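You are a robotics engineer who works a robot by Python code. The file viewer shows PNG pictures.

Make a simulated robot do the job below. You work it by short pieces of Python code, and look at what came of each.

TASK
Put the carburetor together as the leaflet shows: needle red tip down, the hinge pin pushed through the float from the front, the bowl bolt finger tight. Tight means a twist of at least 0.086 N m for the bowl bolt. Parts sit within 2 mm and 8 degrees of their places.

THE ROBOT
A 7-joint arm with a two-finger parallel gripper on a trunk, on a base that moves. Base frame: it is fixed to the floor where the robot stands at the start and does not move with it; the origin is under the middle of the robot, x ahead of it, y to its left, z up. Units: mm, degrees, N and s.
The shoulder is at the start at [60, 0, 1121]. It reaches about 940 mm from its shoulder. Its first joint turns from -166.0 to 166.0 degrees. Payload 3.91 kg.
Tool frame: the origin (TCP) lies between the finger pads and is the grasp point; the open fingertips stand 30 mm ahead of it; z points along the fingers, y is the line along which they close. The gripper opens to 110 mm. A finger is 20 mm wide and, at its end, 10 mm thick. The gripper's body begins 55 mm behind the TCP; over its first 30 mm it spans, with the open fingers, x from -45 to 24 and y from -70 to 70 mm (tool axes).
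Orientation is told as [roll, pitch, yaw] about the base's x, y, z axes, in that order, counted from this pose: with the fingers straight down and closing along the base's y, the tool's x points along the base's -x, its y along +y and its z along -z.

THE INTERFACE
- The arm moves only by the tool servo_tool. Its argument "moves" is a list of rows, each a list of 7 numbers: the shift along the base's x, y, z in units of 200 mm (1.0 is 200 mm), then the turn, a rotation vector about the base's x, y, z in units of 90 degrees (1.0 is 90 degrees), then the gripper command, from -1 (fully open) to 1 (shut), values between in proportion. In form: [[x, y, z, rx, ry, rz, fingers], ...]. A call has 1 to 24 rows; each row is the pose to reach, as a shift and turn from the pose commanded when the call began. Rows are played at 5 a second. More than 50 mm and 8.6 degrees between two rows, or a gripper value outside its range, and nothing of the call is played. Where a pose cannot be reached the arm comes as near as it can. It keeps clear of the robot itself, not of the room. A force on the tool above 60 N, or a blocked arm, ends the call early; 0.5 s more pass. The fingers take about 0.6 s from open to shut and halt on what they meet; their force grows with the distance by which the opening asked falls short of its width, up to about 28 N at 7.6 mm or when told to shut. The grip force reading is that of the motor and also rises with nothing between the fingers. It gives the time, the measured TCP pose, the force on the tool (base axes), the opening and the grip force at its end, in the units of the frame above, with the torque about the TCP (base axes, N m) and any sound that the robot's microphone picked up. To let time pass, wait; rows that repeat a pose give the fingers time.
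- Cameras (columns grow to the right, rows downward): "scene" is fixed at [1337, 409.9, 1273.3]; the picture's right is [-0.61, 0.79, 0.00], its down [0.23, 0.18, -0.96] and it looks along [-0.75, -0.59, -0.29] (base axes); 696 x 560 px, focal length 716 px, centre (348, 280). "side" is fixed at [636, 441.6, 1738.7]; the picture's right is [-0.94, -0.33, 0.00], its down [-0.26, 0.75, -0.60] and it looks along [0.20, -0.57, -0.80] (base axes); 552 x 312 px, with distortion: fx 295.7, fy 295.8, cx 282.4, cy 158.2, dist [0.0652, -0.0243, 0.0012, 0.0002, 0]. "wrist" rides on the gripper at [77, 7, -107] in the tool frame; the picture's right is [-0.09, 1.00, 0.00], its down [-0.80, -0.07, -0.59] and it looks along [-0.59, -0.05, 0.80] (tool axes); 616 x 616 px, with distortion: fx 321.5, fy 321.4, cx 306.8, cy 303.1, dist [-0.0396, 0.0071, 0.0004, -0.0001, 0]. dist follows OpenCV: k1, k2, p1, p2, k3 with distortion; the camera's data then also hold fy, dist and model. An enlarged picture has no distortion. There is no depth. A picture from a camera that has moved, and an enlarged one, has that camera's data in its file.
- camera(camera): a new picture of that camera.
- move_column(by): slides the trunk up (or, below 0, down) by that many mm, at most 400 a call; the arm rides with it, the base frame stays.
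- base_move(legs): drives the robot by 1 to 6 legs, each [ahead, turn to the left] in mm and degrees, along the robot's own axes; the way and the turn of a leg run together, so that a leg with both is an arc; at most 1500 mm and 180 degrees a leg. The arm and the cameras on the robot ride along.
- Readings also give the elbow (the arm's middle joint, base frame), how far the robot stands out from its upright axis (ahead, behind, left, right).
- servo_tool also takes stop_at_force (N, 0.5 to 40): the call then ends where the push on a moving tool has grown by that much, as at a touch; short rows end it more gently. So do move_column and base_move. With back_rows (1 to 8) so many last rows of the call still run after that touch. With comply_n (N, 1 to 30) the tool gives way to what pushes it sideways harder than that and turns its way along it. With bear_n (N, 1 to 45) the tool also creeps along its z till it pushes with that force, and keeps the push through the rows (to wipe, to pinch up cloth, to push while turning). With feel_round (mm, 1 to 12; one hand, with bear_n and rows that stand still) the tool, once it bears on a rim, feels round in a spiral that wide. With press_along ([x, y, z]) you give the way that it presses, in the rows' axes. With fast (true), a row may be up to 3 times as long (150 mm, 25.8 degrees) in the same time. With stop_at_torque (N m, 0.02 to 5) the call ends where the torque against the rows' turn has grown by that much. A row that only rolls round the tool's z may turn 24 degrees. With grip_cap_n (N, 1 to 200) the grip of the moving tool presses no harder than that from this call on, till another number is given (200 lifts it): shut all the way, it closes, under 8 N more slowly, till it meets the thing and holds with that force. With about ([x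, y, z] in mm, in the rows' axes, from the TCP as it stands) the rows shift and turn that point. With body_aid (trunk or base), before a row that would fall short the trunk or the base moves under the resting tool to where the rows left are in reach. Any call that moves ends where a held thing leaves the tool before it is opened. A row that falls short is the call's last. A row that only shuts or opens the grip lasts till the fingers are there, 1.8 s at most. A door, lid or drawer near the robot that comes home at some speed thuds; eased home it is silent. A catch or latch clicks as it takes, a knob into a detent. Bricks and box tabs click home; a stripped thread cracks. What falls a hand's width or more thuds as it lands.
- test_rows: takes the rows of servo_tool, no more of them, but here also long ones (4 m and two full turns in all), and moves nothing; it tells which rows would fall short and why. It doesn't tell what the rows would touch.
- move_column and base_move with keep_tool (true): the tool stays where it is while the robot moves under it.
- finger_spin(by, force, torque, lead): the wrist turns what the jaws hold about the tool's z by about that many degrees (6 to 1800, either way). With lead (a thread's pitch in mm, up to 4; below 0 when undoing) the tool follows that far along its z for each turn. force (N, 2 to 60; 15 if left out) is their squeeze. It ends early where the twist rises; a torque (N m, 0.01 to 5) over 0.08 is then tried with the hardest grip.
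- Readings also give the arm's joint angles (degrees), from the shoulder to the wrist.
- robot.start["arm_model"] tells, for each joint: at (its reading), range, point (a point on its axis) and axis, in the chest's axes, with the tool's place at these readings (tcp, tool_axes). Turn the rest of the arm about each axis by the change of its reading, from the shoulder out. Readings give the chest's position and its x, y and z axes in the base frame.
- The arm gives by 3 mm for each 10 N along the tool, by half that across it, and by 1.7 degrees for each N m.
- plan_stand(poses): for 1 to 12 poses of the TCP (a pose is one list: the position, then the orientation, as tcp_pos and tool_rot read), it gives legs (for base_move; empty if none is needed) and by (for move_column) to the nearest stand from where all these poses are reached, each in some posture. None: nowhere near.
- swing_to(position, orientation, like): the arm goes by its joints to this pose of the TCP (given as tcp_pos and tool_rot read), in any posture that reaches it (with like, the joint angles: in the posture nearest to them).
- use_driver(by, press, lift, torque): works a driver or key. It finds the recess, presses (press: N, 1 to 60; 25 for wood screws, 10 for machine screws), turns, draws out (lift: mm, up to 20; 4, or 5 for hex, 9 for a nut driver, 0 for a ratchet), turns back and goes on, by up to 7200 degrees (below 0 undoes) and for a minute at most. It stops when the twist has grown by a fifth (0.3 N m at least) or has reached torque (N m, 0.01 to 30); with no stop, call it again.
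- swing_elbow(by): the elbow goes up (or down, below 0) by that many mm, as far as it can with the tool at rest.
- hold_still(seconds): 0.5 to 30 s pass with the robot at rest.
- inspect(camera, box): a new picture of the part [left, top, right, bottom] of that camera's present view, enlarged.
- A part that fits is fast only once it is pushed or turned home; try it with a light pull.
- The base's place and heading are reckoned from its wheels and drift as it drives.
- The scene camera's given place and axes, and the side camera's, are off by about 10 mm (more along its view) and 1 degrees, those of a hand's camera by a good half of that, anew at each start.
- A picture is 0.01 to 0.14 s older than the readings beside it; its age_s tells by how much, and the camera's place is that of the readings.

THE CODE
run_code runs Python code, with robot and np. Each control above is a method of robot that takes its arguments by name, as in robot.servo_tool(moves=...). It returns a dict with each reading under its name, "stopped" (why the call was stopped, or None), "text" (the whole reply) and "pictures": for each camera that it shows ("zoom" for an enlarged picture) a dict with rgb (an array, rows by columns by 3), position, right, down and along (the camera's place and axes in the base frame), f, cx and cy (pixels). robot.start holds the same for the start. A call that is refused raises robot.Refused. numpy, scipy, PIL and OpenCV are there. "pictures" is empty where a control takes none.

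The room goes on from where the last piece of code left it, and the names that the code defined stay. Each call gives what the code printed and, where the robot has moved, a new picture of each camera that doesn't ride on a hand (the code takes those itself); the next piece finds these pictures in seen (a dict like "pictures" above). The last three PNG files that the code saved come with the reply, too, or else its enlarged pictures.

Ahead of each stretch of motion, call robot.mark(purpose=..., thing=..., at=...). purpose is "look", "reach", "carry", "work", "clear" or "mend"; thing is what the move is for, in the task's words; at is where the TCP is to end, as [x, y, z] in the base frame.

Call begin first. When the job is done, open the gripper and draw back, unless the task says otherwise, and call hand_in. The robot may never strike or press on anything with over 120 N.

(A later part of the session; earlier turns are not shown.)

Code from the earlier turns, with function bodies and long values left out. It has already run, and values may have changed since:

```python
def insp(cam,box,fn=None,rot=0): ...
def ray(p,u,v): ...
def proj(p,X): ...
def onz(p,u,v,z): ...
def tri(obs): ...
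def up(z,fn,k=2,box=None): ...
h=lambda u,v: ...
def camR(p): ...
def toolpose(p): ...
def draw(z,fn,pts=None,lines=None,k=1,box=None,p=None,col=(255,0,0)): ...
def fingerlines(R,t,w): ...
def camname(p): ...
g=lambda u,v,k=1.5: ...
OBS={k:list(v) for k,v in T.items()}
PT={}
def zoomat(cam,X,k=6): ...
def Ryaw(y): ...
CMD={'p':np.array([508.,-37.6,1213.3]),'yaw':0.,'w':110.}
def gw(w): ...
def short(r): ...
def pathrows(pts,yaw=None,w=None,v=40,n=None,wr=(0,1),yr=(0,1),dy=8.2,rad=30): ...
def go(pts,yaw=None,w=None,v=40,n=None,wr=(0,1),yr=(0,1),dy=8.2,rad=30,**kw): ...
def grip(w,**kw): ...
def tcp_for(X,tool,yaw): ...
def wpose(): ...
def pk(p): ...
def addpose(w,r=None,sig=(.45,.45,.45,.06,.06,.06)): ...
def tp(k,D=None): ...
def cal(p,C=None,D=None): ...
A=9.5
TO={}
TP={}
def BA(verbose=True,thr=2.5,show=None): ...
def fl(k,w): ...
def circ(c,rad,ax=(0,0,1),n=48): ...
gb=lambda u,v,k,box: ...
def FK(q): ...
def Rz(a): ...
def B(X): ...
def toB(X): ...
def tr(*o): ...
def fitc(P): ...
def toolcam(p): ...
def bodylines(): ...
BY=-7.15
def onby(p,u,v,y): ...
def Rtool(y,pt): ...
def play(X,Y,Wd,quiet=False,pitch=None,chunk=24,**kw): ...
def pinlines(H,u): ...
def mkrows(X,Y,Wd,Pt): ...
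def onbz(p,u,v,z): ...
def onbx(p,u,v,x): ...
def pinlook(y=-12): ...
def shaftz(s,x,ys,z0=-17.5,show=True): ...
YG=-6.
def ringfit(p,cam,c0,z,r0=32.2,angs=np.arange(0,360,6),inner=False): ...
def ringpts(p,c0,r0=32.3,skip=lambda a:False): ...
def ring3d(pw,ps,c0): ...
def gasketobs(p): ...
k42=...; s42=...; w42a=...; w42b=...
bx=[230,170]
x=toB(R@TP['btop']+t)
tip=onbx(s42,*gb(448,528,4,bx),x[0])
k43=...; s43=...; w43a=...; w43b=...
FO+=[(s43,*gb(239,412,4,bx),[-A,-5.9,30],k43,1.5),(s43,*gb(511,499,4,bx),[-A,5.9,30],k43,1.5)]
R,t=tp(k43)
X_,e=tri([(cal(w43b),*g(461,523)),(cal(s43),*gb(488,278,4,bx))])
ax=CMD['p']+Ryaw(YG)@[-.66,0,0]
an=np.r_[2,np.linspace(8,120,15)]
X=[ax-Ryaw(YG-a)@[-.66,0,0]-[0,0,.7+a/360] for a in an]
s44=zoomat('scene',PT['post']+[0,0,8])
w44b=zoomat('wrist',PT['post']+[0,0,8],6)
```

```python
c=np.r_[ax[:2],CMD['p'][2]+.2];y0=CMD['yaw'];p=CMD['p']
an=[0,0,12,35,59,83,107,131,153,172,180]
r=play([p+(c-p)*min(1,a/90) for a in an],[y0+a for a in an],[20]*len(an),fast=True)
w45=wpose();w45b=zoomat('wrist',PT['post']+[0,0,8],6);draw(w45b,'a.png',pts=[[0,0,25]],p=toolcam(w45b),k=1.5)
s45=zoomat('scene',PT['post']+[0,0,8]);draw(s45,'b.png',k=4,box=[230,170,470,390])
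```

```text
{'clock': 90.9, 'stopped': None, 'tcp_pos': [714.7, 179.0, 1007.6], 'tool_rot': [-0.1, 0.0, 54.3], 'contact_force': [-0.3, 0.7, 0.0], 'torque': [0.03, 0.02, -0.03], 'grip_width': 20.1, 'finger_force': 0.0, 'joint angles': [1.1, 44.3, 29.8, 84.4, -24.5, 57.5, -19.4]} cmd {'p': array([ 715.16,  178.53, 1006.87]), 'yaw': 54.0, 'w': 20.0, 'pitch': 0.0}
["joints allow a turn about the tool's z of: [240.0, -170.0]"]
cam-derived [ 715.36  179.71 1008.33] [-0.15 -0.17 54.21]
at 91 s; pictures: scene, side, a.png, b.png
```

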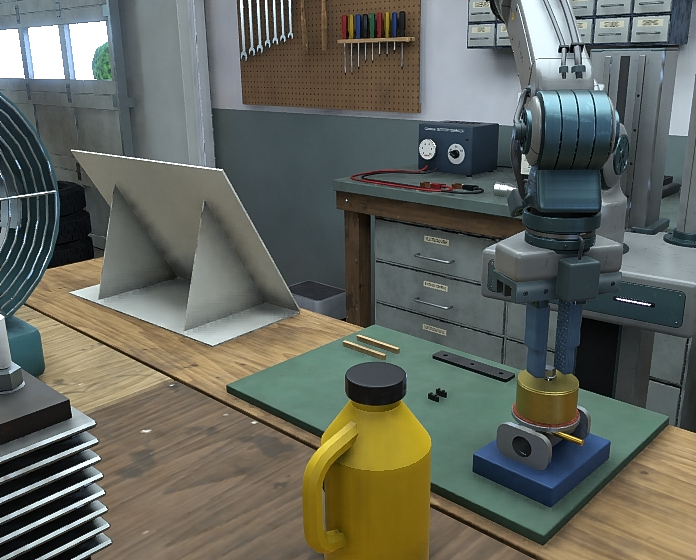

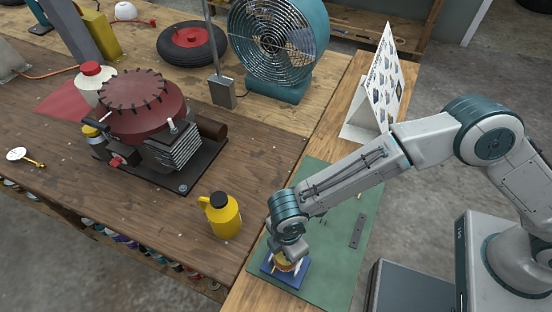

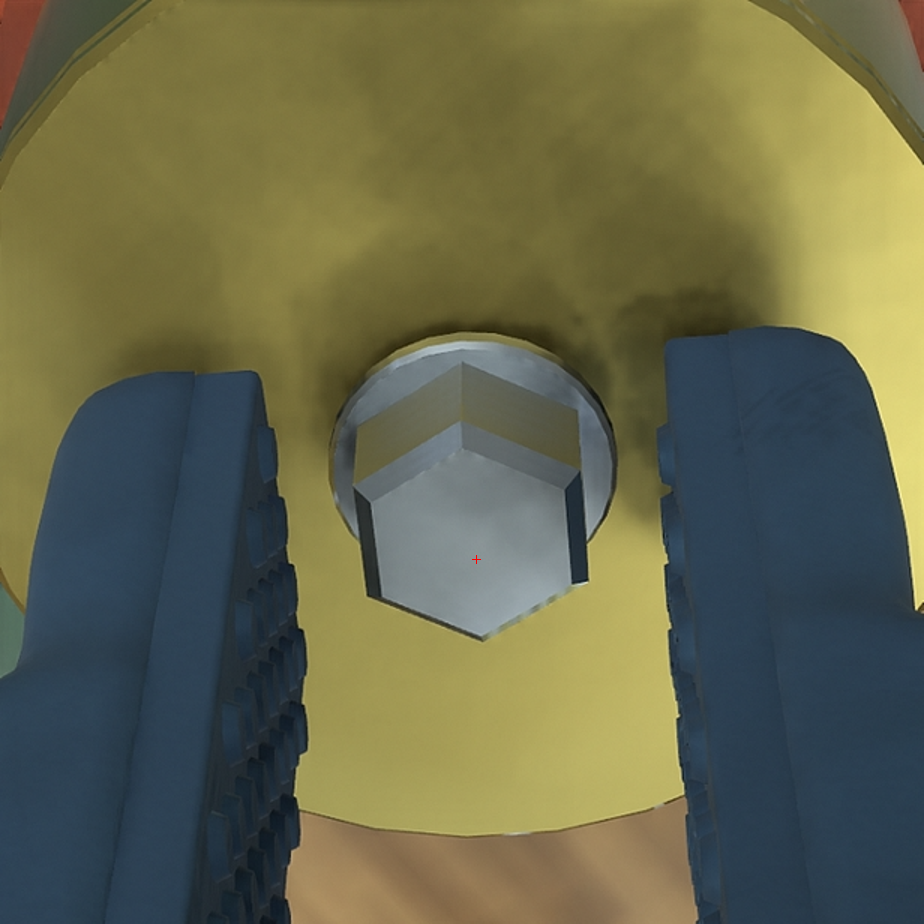

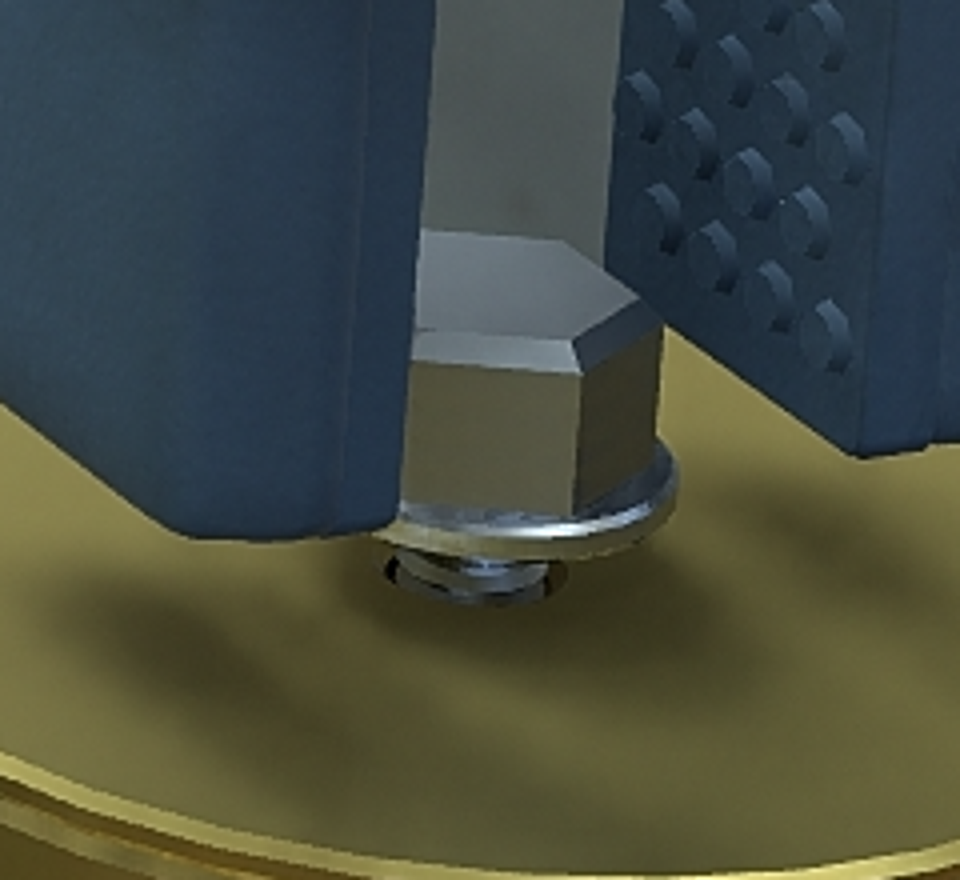

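```python
r=robot.finger_spin(by=1800,force=15,torque=0.12,lead=1.0);print(r['text'])
w46=wpose();w46b=zoomat('wrist',PT['post']+[0,0,8],6);draw(w46b,'a.png',pts=[[0,0,25]],p=toolcam(w46b),k=1.5)
s46=zoomat('scene',PT['post']+[0,0,8]);draw(s46,'b.png',k=4,box=[230,170,470,390])
```

```text
clock: 145.9
tcp_pos: [715.5, 178.8, 1003.2]
tool_rot: [-0.2, 0.1, 41.7]
contact_force: [-0.5, 0.0, 0.3]
mean force: [0.06, 0.03, 0.15]
torque: [0.02, 0.02, 0.01]
grip_width: 19.3
finger_force: 0.1
joint angles: [-9.4, 42.0, 13.0, 84.4, -10.9, 54.8, -16.3]
elbow: [437.2, 53.7, 1377.9]
trunk travel left (down, up): [-566.0, 44.0]
robot x, y, heading: [95.0, -0.8, 0.0]
stands out: [674.0, 250.0, 258.0, 258.0]
chest position: [97.6, -0.6, 1121.0]
chest axes: [[1.0, -0.0001, -0.0001], [0.0001, 1.0, -0.0001], [0.0001, 0.0001, 1.0]]
fingers rolled: 1328.0
strokes: 10
stopped: the twist at the wrist rose to the torque asked for
cam-derived [ 715.1   177.89 1002.14] [-0.18 -0.03 41.73]
at 146 s; pictures: scene, side, a.png, b.png
```

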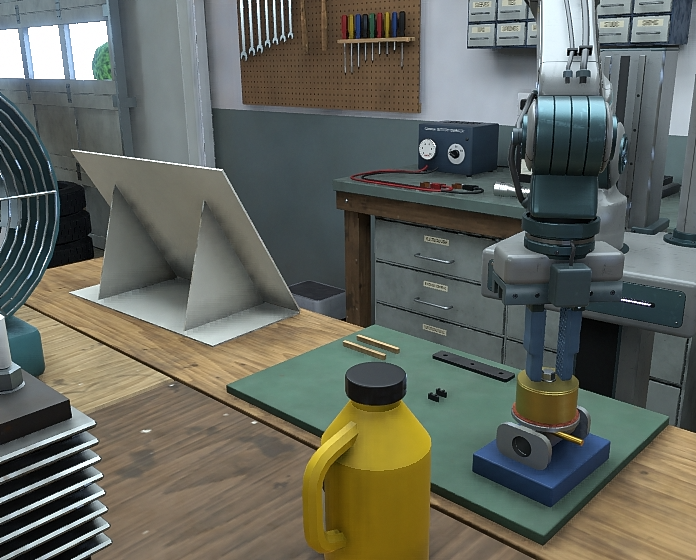

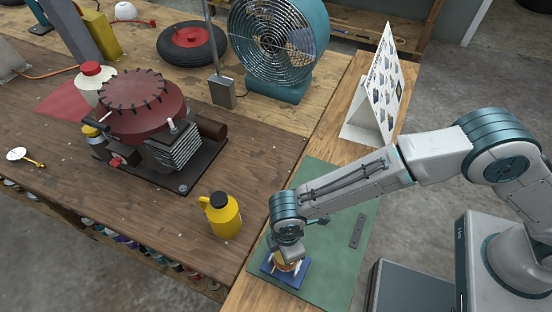

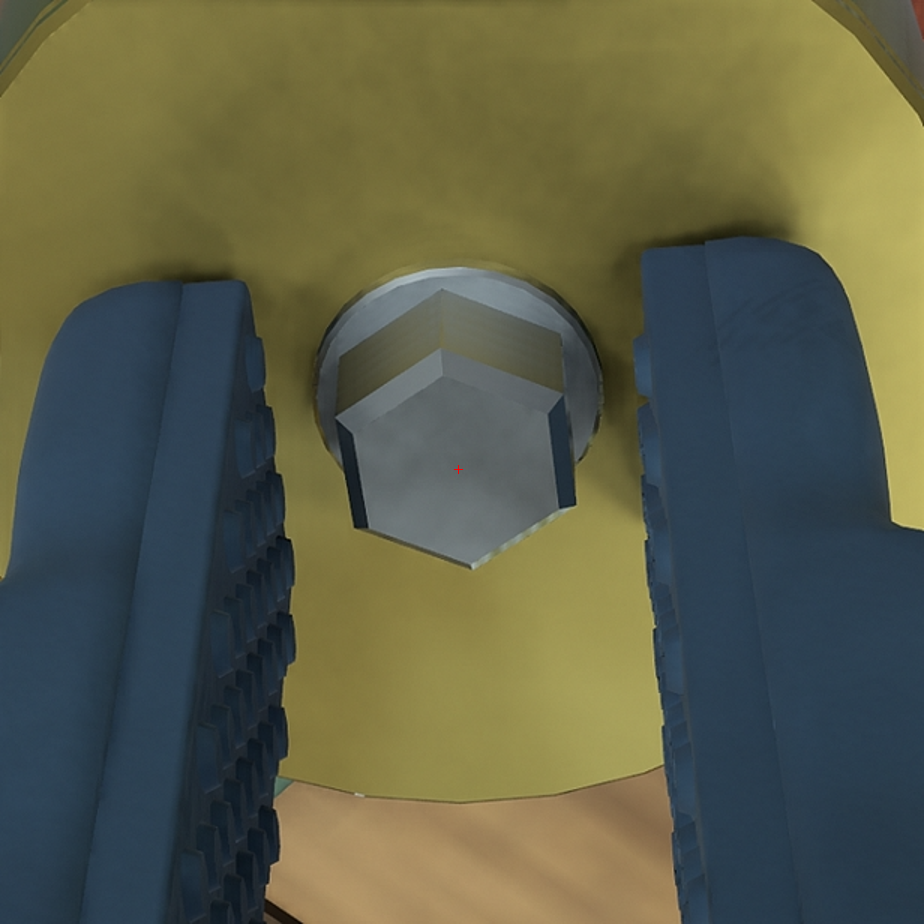

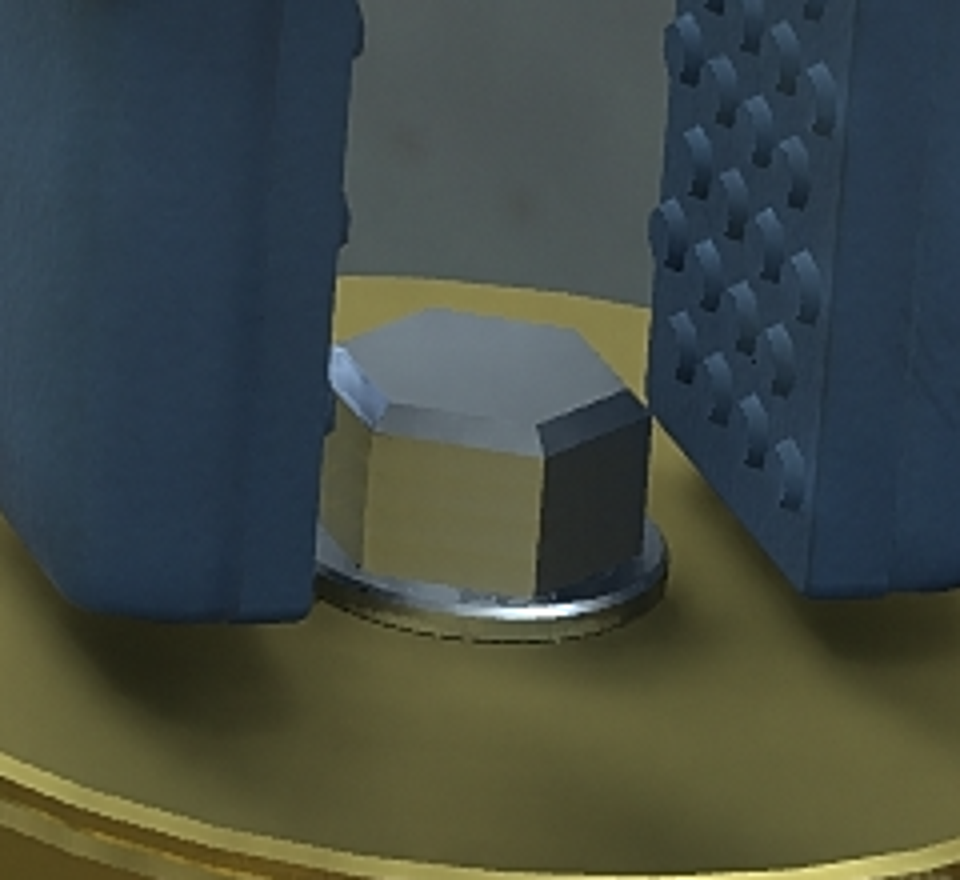

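```python
CMD.update(p=np.array([715.3,178.4,1002.7]),yaw=41.7,w=19.3)
robot.mark(purpose='work',thing='bowl bolt',at=CMD['p'].tolist())
p=CMD['p'];an=[-1,-1,-1,0,1,2,2,2]
r=play([p]*len(an),[41.7-a for a in an],[0]*len(an),stop_at_torque=0.18,grip_cap_n=200)
Tq=[r['torque'][2]]+[robot.hold_still(seconds=0.5)['torque'][2] for i in range(2)];print(Tq,np.mean(Tq))
w47=wpose();w47b=zoomat('wrist',PT['post']+[0,0,8],6);draw(w47b,'a.png',k=1.5)
s47=zoomat('scene',PT['post']+[0,0,8]);draw(s47,'b.png',k=4,box=[230,170,470,390])
```

```text
{'clock': 147.6, 'stopped': None, 'tcp_pos': [715.4, 178.6, 1003.2], 'tool_rot': [-0.2, 0.1, 39.8], 'contact_force': [-0.6, -0.8, 0.3], 'torque': [-0.01, 0.0, 0.11], 'grip_width': 10.6, 'finger_force': 27.8, 'joint angles': [-9.7, 42.0, 12.6, 84.4, -10.5, 54.8, -14.7]} cmd {'p': array([ 715.3,  178.4, 1002.7]), 'yaw': 39.7, 'w': 0.0, 'pitch': 0.0}
['mean force: [0.49, -0.74, 0.54]', "joints allow a turn about the tool's z of: [230.0, -190.0]"]
[0.11, 0.08, 0.07] 0.08666666666666667
cam-derived [ 714.49  178.32 1003.03] [-0.19  0.05 39.67]
at 149 s; pictures: scene, side, a.png, b.png
```

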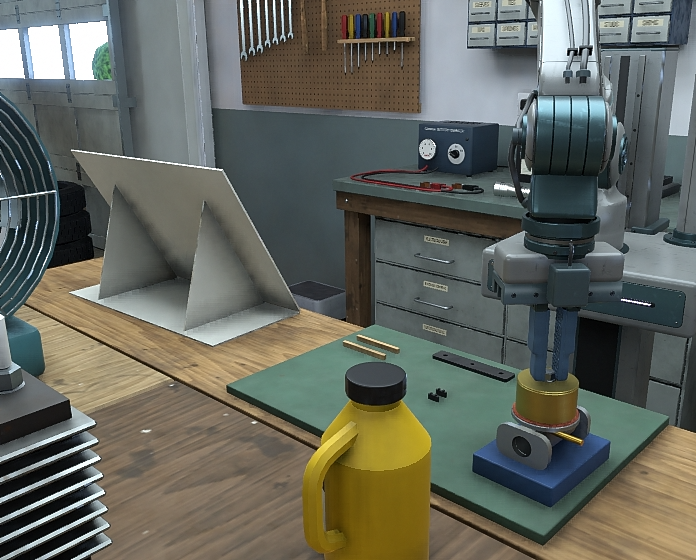

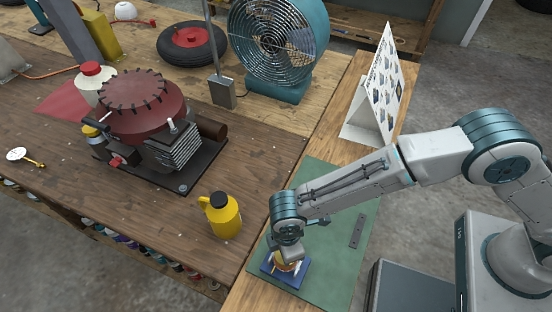

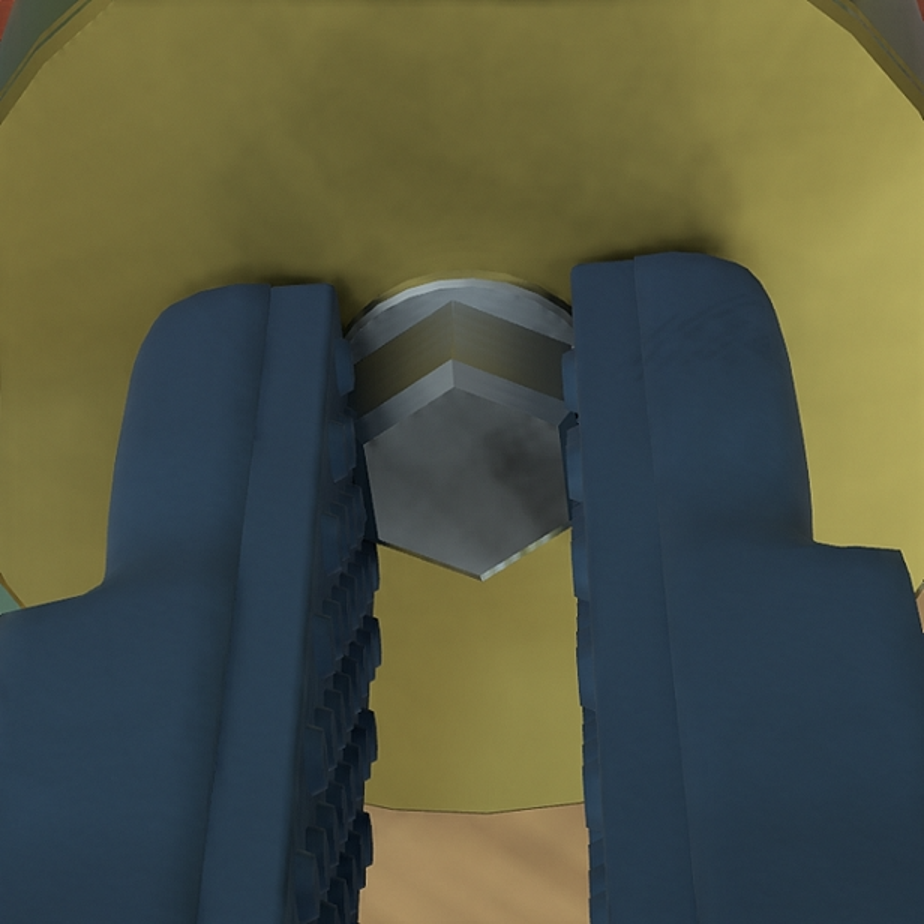

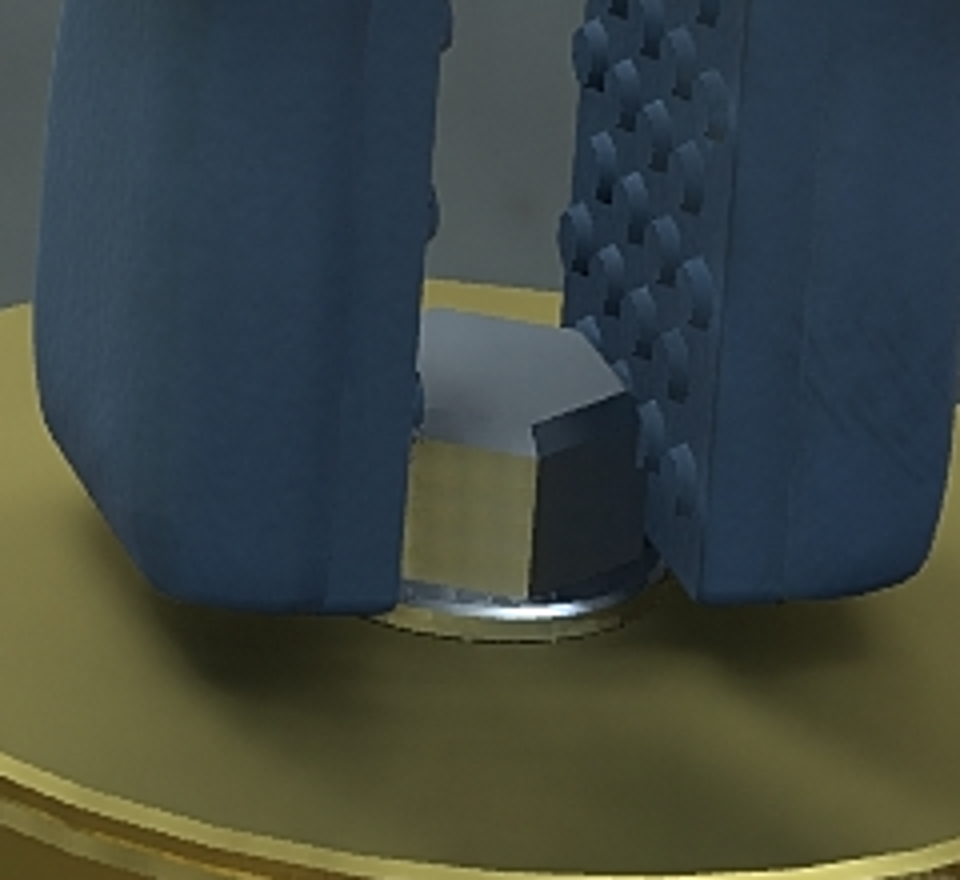

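```python
y0=CMD['yaw'];an=[2,4,6,8,10,12,12]
r=play([p]*len(an),[y0-a for a in an],[0]*len(an),stop_at_torque=0.09)
Tq=[r['torque'][2]]+[robot.hold_still(seconds=0.5)['torque'][2] for i in range(2)];print(Tq,np.mean(Tq))
w48=wpose();w48b=zoomat('wrist',PT['post']+[0,0,8],6);draw(w48b,'a.png',k=1.5)
s48=zoomat('scene',PT['post']+[0,0,8]);draw(s48,'b.png',k=4,box=[230,170,470,390])
```

```text
{'clock': 149.4, 'stopped': 'stopped in row 2: the torque grew by the amount asked; the commanded pose is now the measured one', 'tcp_pos': [715.6, 178.7, 1003.1], 'tool_rot': [-0.2, 0.2, 38.8], 'contact_force': [-0.1, -0.1, 0.1], 'torque': [-0.01, 0.01, -0.03], 'grip_width': 10.6, 'finger_force': 28.0, 'joint angles': [-9.8, 42.0, 12.3, 84.3, -10.3, 54.8, -13.8]} cmd {'p': array([ 715.6,  178.7, 1003.1]), 'yaw': np.float64(38.8), 'w': 0.0, 'pitch': 0.0}
["joints allow a turn about the tool's z of: [230.0, -190.0]", 'stopped in row 2: the torque grew by the amount asked; the commanded pose is now the measured one']
[-0.03, -0.03, -0.07] -0.043333333333333335
cam-derived [ 715.71  178.76 1002.52] [-0.12  0.06 38.73]
at 150 s; pictures: scene, side, a.png, b.png
```

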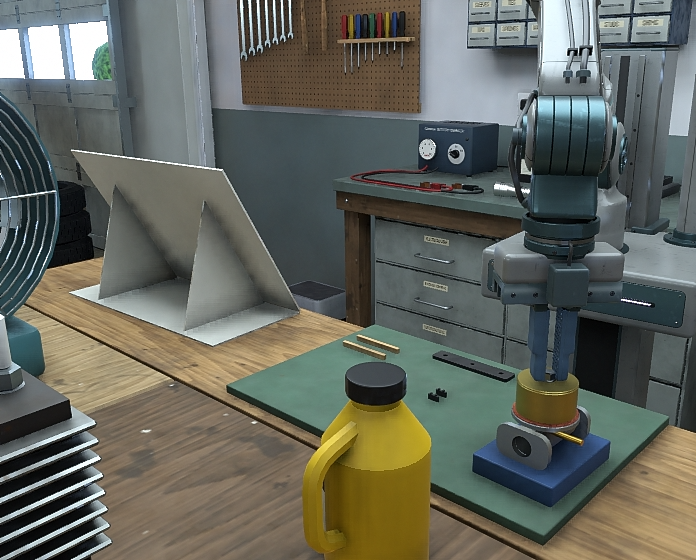

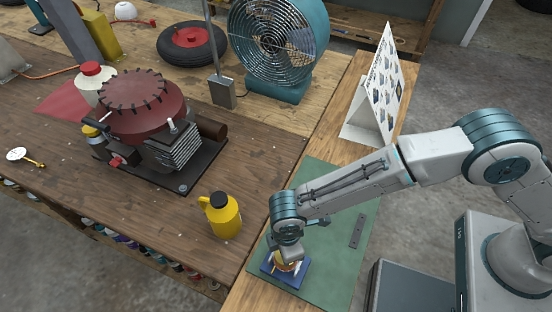

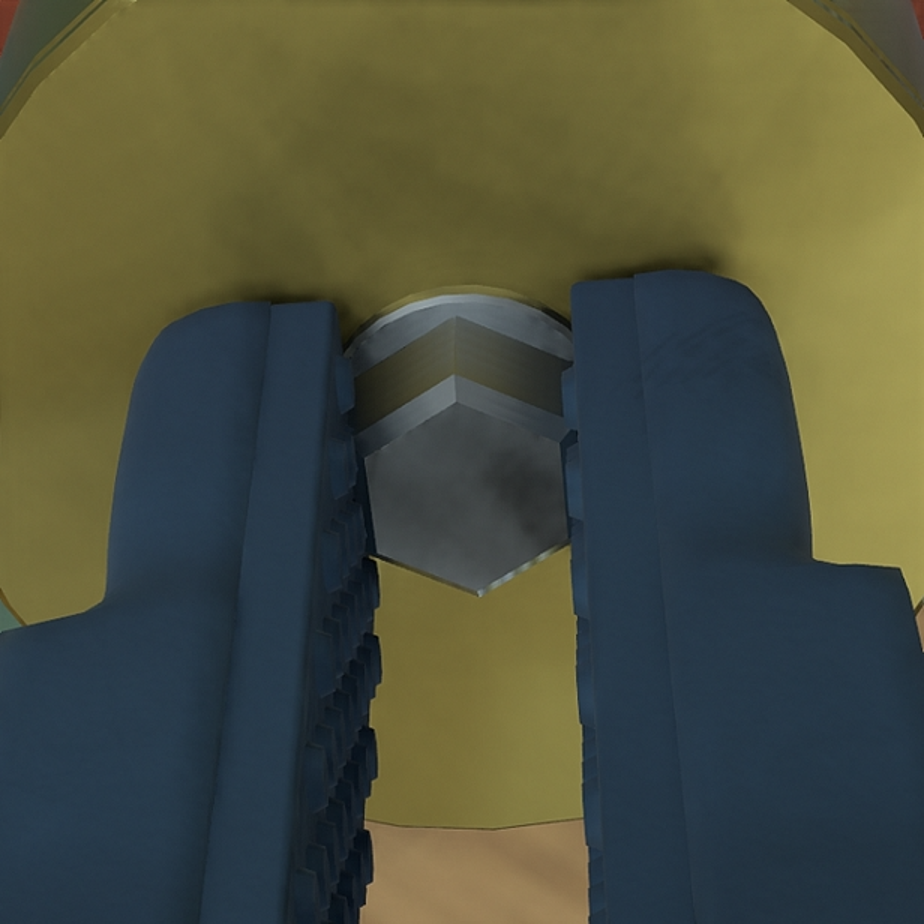

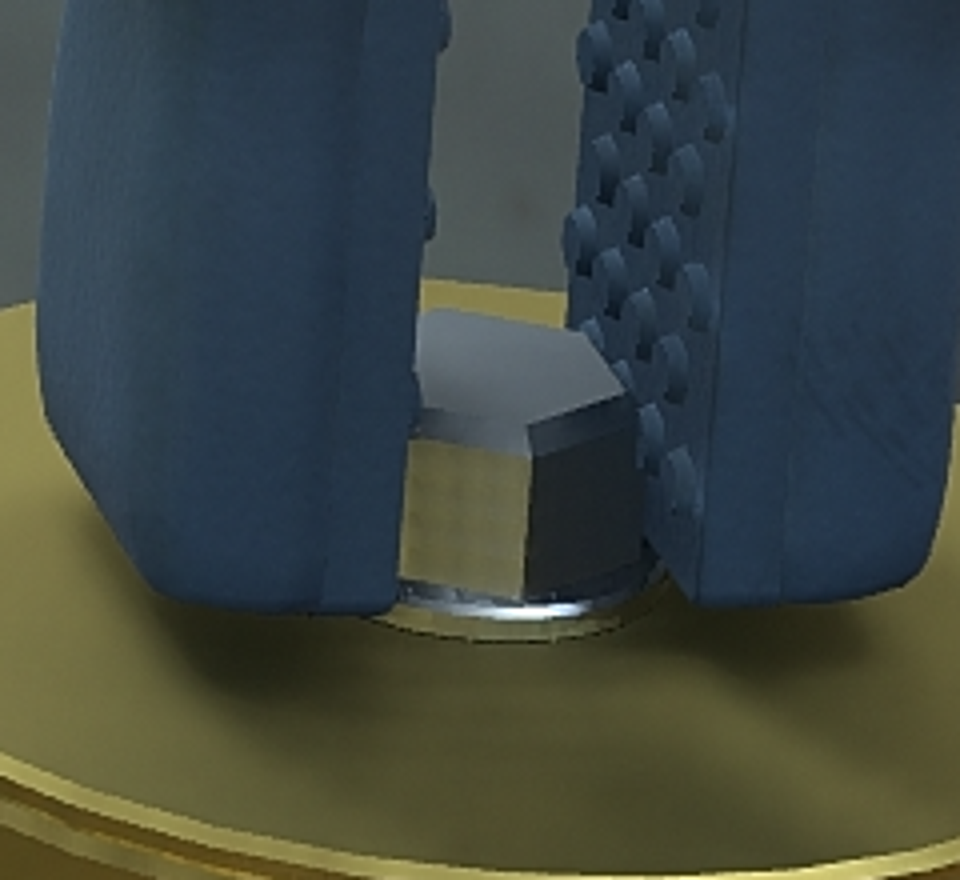

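```python
p=CMD['p'];y0=CMD['yaw'];an=[1,2,2.8,3.5,4.1,4.6,5,5.3,5.5]
r=play([p]*len(an),[y0-a for a in an],[0]*len(an),stop_at_torque=0.25)
Tq=[r['torque'][2]]+[robot.hold_still(seconds=0.5)['torque'][2] for i in range(2 if not r['stopped'] else 0)];print(Tq,np.mean(Tq))
s49=zoomat('scene',PT['post']+[0,0,8]);draw(s49,'b.png',k=4,box=[230,170,470,390])
```

```text
{'clock': 153.5, 'stopped': None, 'tcp_pos': [715.8, 178.8, 1003.1], 'tool_rot': [-0.1, 0.2, 33.8], 'contact_force': [0.2, -0.3, -0.4], 'torque': [0.0, 0.04, 0.18], 'grip_width': 10.7, 'finger_force': 28.0, 'joint angles': [-10.6, 42.0, 11.1, 84.2, -9.3, 54.9, -9.4]} cmd {'p': array([ 715.6,  178.7, 1003.1]), 'yaw': 33.3, 'w': 0.0, 'pitch': 0.0}
["joints allow a turn about the tool's z of: [220.0, -190.0]"]
[0.18, 0.1, 0.05] 0.11
at 155 s; pictures: scene, side, b.png
```

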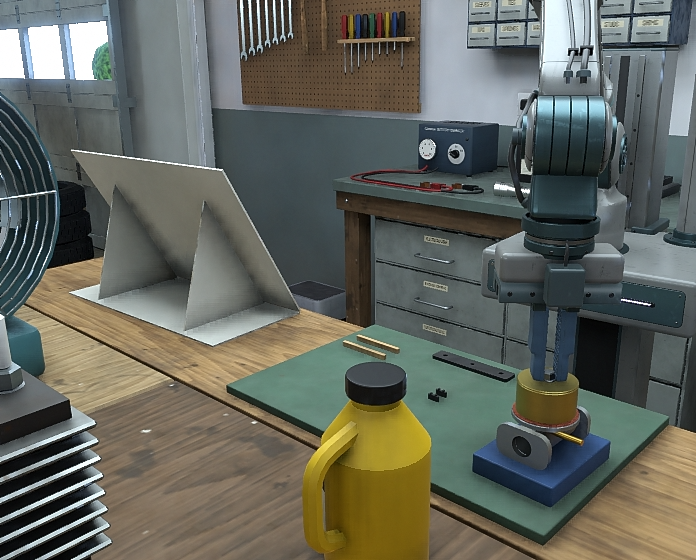

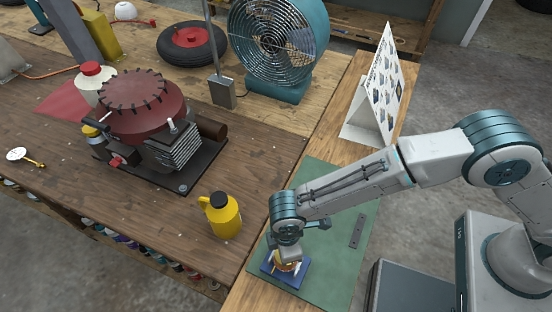

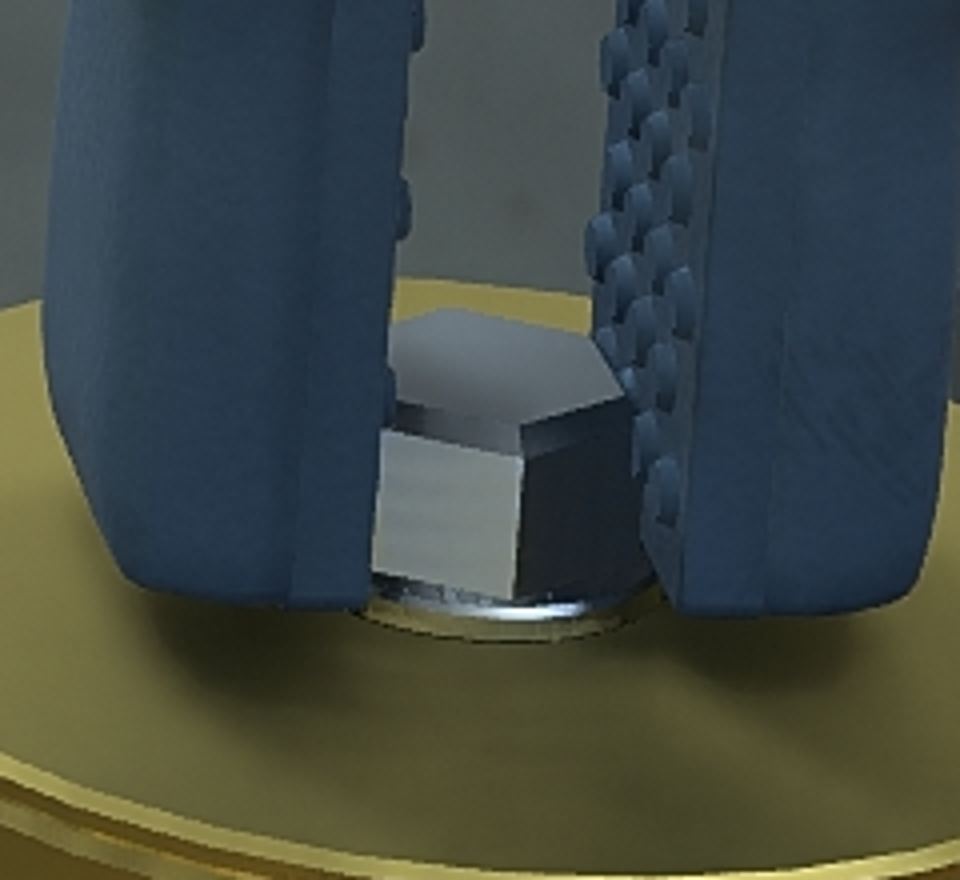

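```python
p=CMD['p'];E=p+[-90,-70,110]
robot.mark(purpose='clear',thing='bowl bolt',at=E.tolist())
r=grip(30)
r=go([p+[0,0,55],E],w=70,v=40,wr=(.2,.9))
sF=zoomat('scene',PT['post']+[0,0,-20],5);draw(sF,'a.png',k=1.5)
dF=zoomat('side',PT['post']+[0,0,-20]);draw(dF,'b.png',pts=[PT[k] for k in('blk1','blk2','blk3','blk4')],p=cal(dF),k=2)
```

```text
{'clock': 155.1, 'stopped': None, 'tcp_pos': [715.8, 179.0, 1003.0], 'tool_rot': [-0.1, 0.3, 33.6], 'contact_force': [-0.5, 0.2, 0.3], 'torque': [0.0, 0.02, 0.01], 'grip_width': 29.8, 'finger_force': 0.1, 'joint angles': [-10.7, 42.0, 11.1, 84.1, -9.3, 54.9, -9.2]} cmd {'p': array([ 715.6,  178.7, 1003.1]), 'yaw': 33.3, 'w': 30.0, 'pitch': 0.0}
['mean force: [-0.18, -0.16, 0.5]', "joints allow a turn about the tool's z of: [220.0, -190.0]"]
{'clock': 156.8, 'stopped': None, 'tcp_pos': [626.7, 109.1, 1111.5], 'tool_rot': [-0.5, 0.1, 33.5], 'contact_force': [0.5, -0.4, 0.1], 'torque': [0.0, -0.02, 0.0], 'grip_width': 69.8, 'finger_force': 0.0, 'joint angles': [-3.4, 19.8, 12.3, 102.0, -5.3, 58.9, -15.8]} cmd {'p': array([ 625.6,  108.7, 1113.1]), 'yaw': 33.3, 'w': 70.0, 'pitch': 0.0}
["joints allow a turn about the tool's z of: [200.0, -200.0]"]
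at 157 s; pictures: scene, side, a.png, b.png
```

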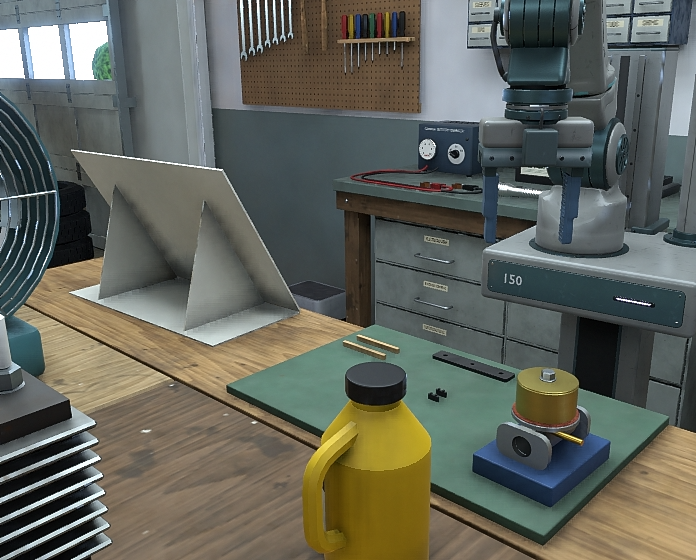

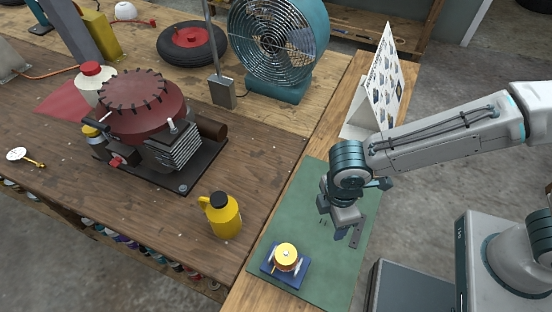

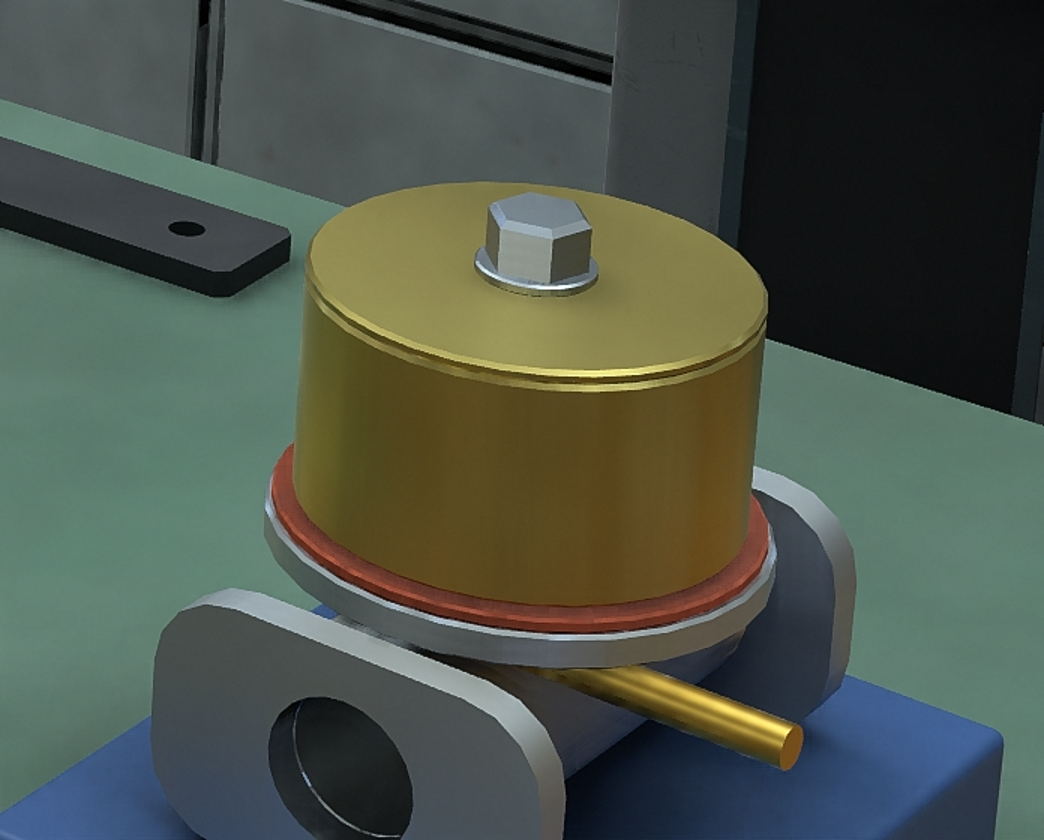

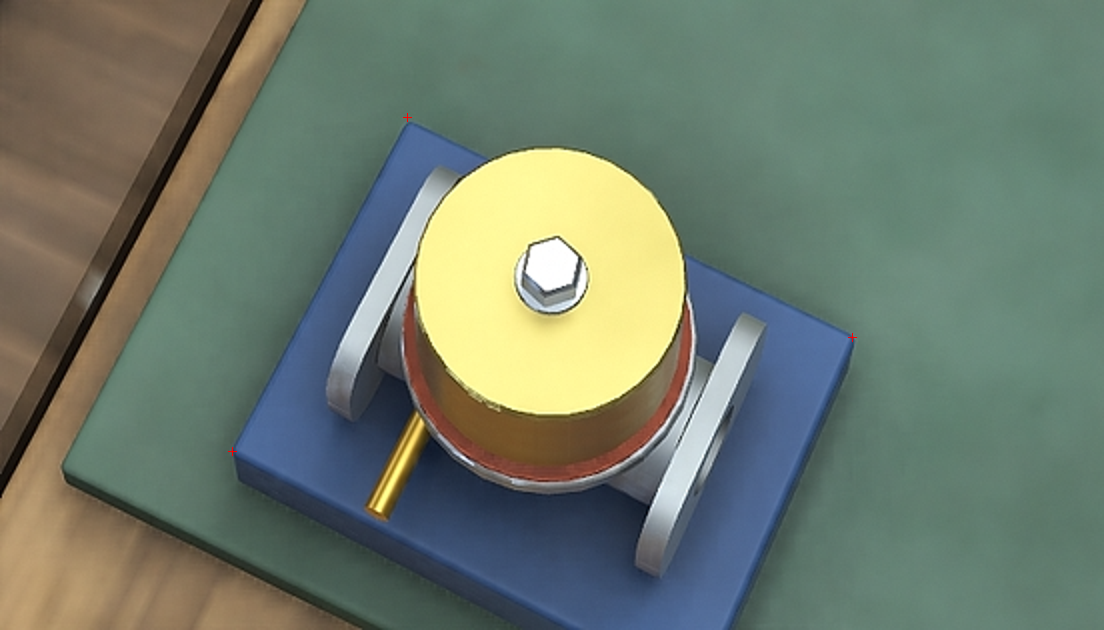

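Request:
hand_in()

```text
Handed in.
```

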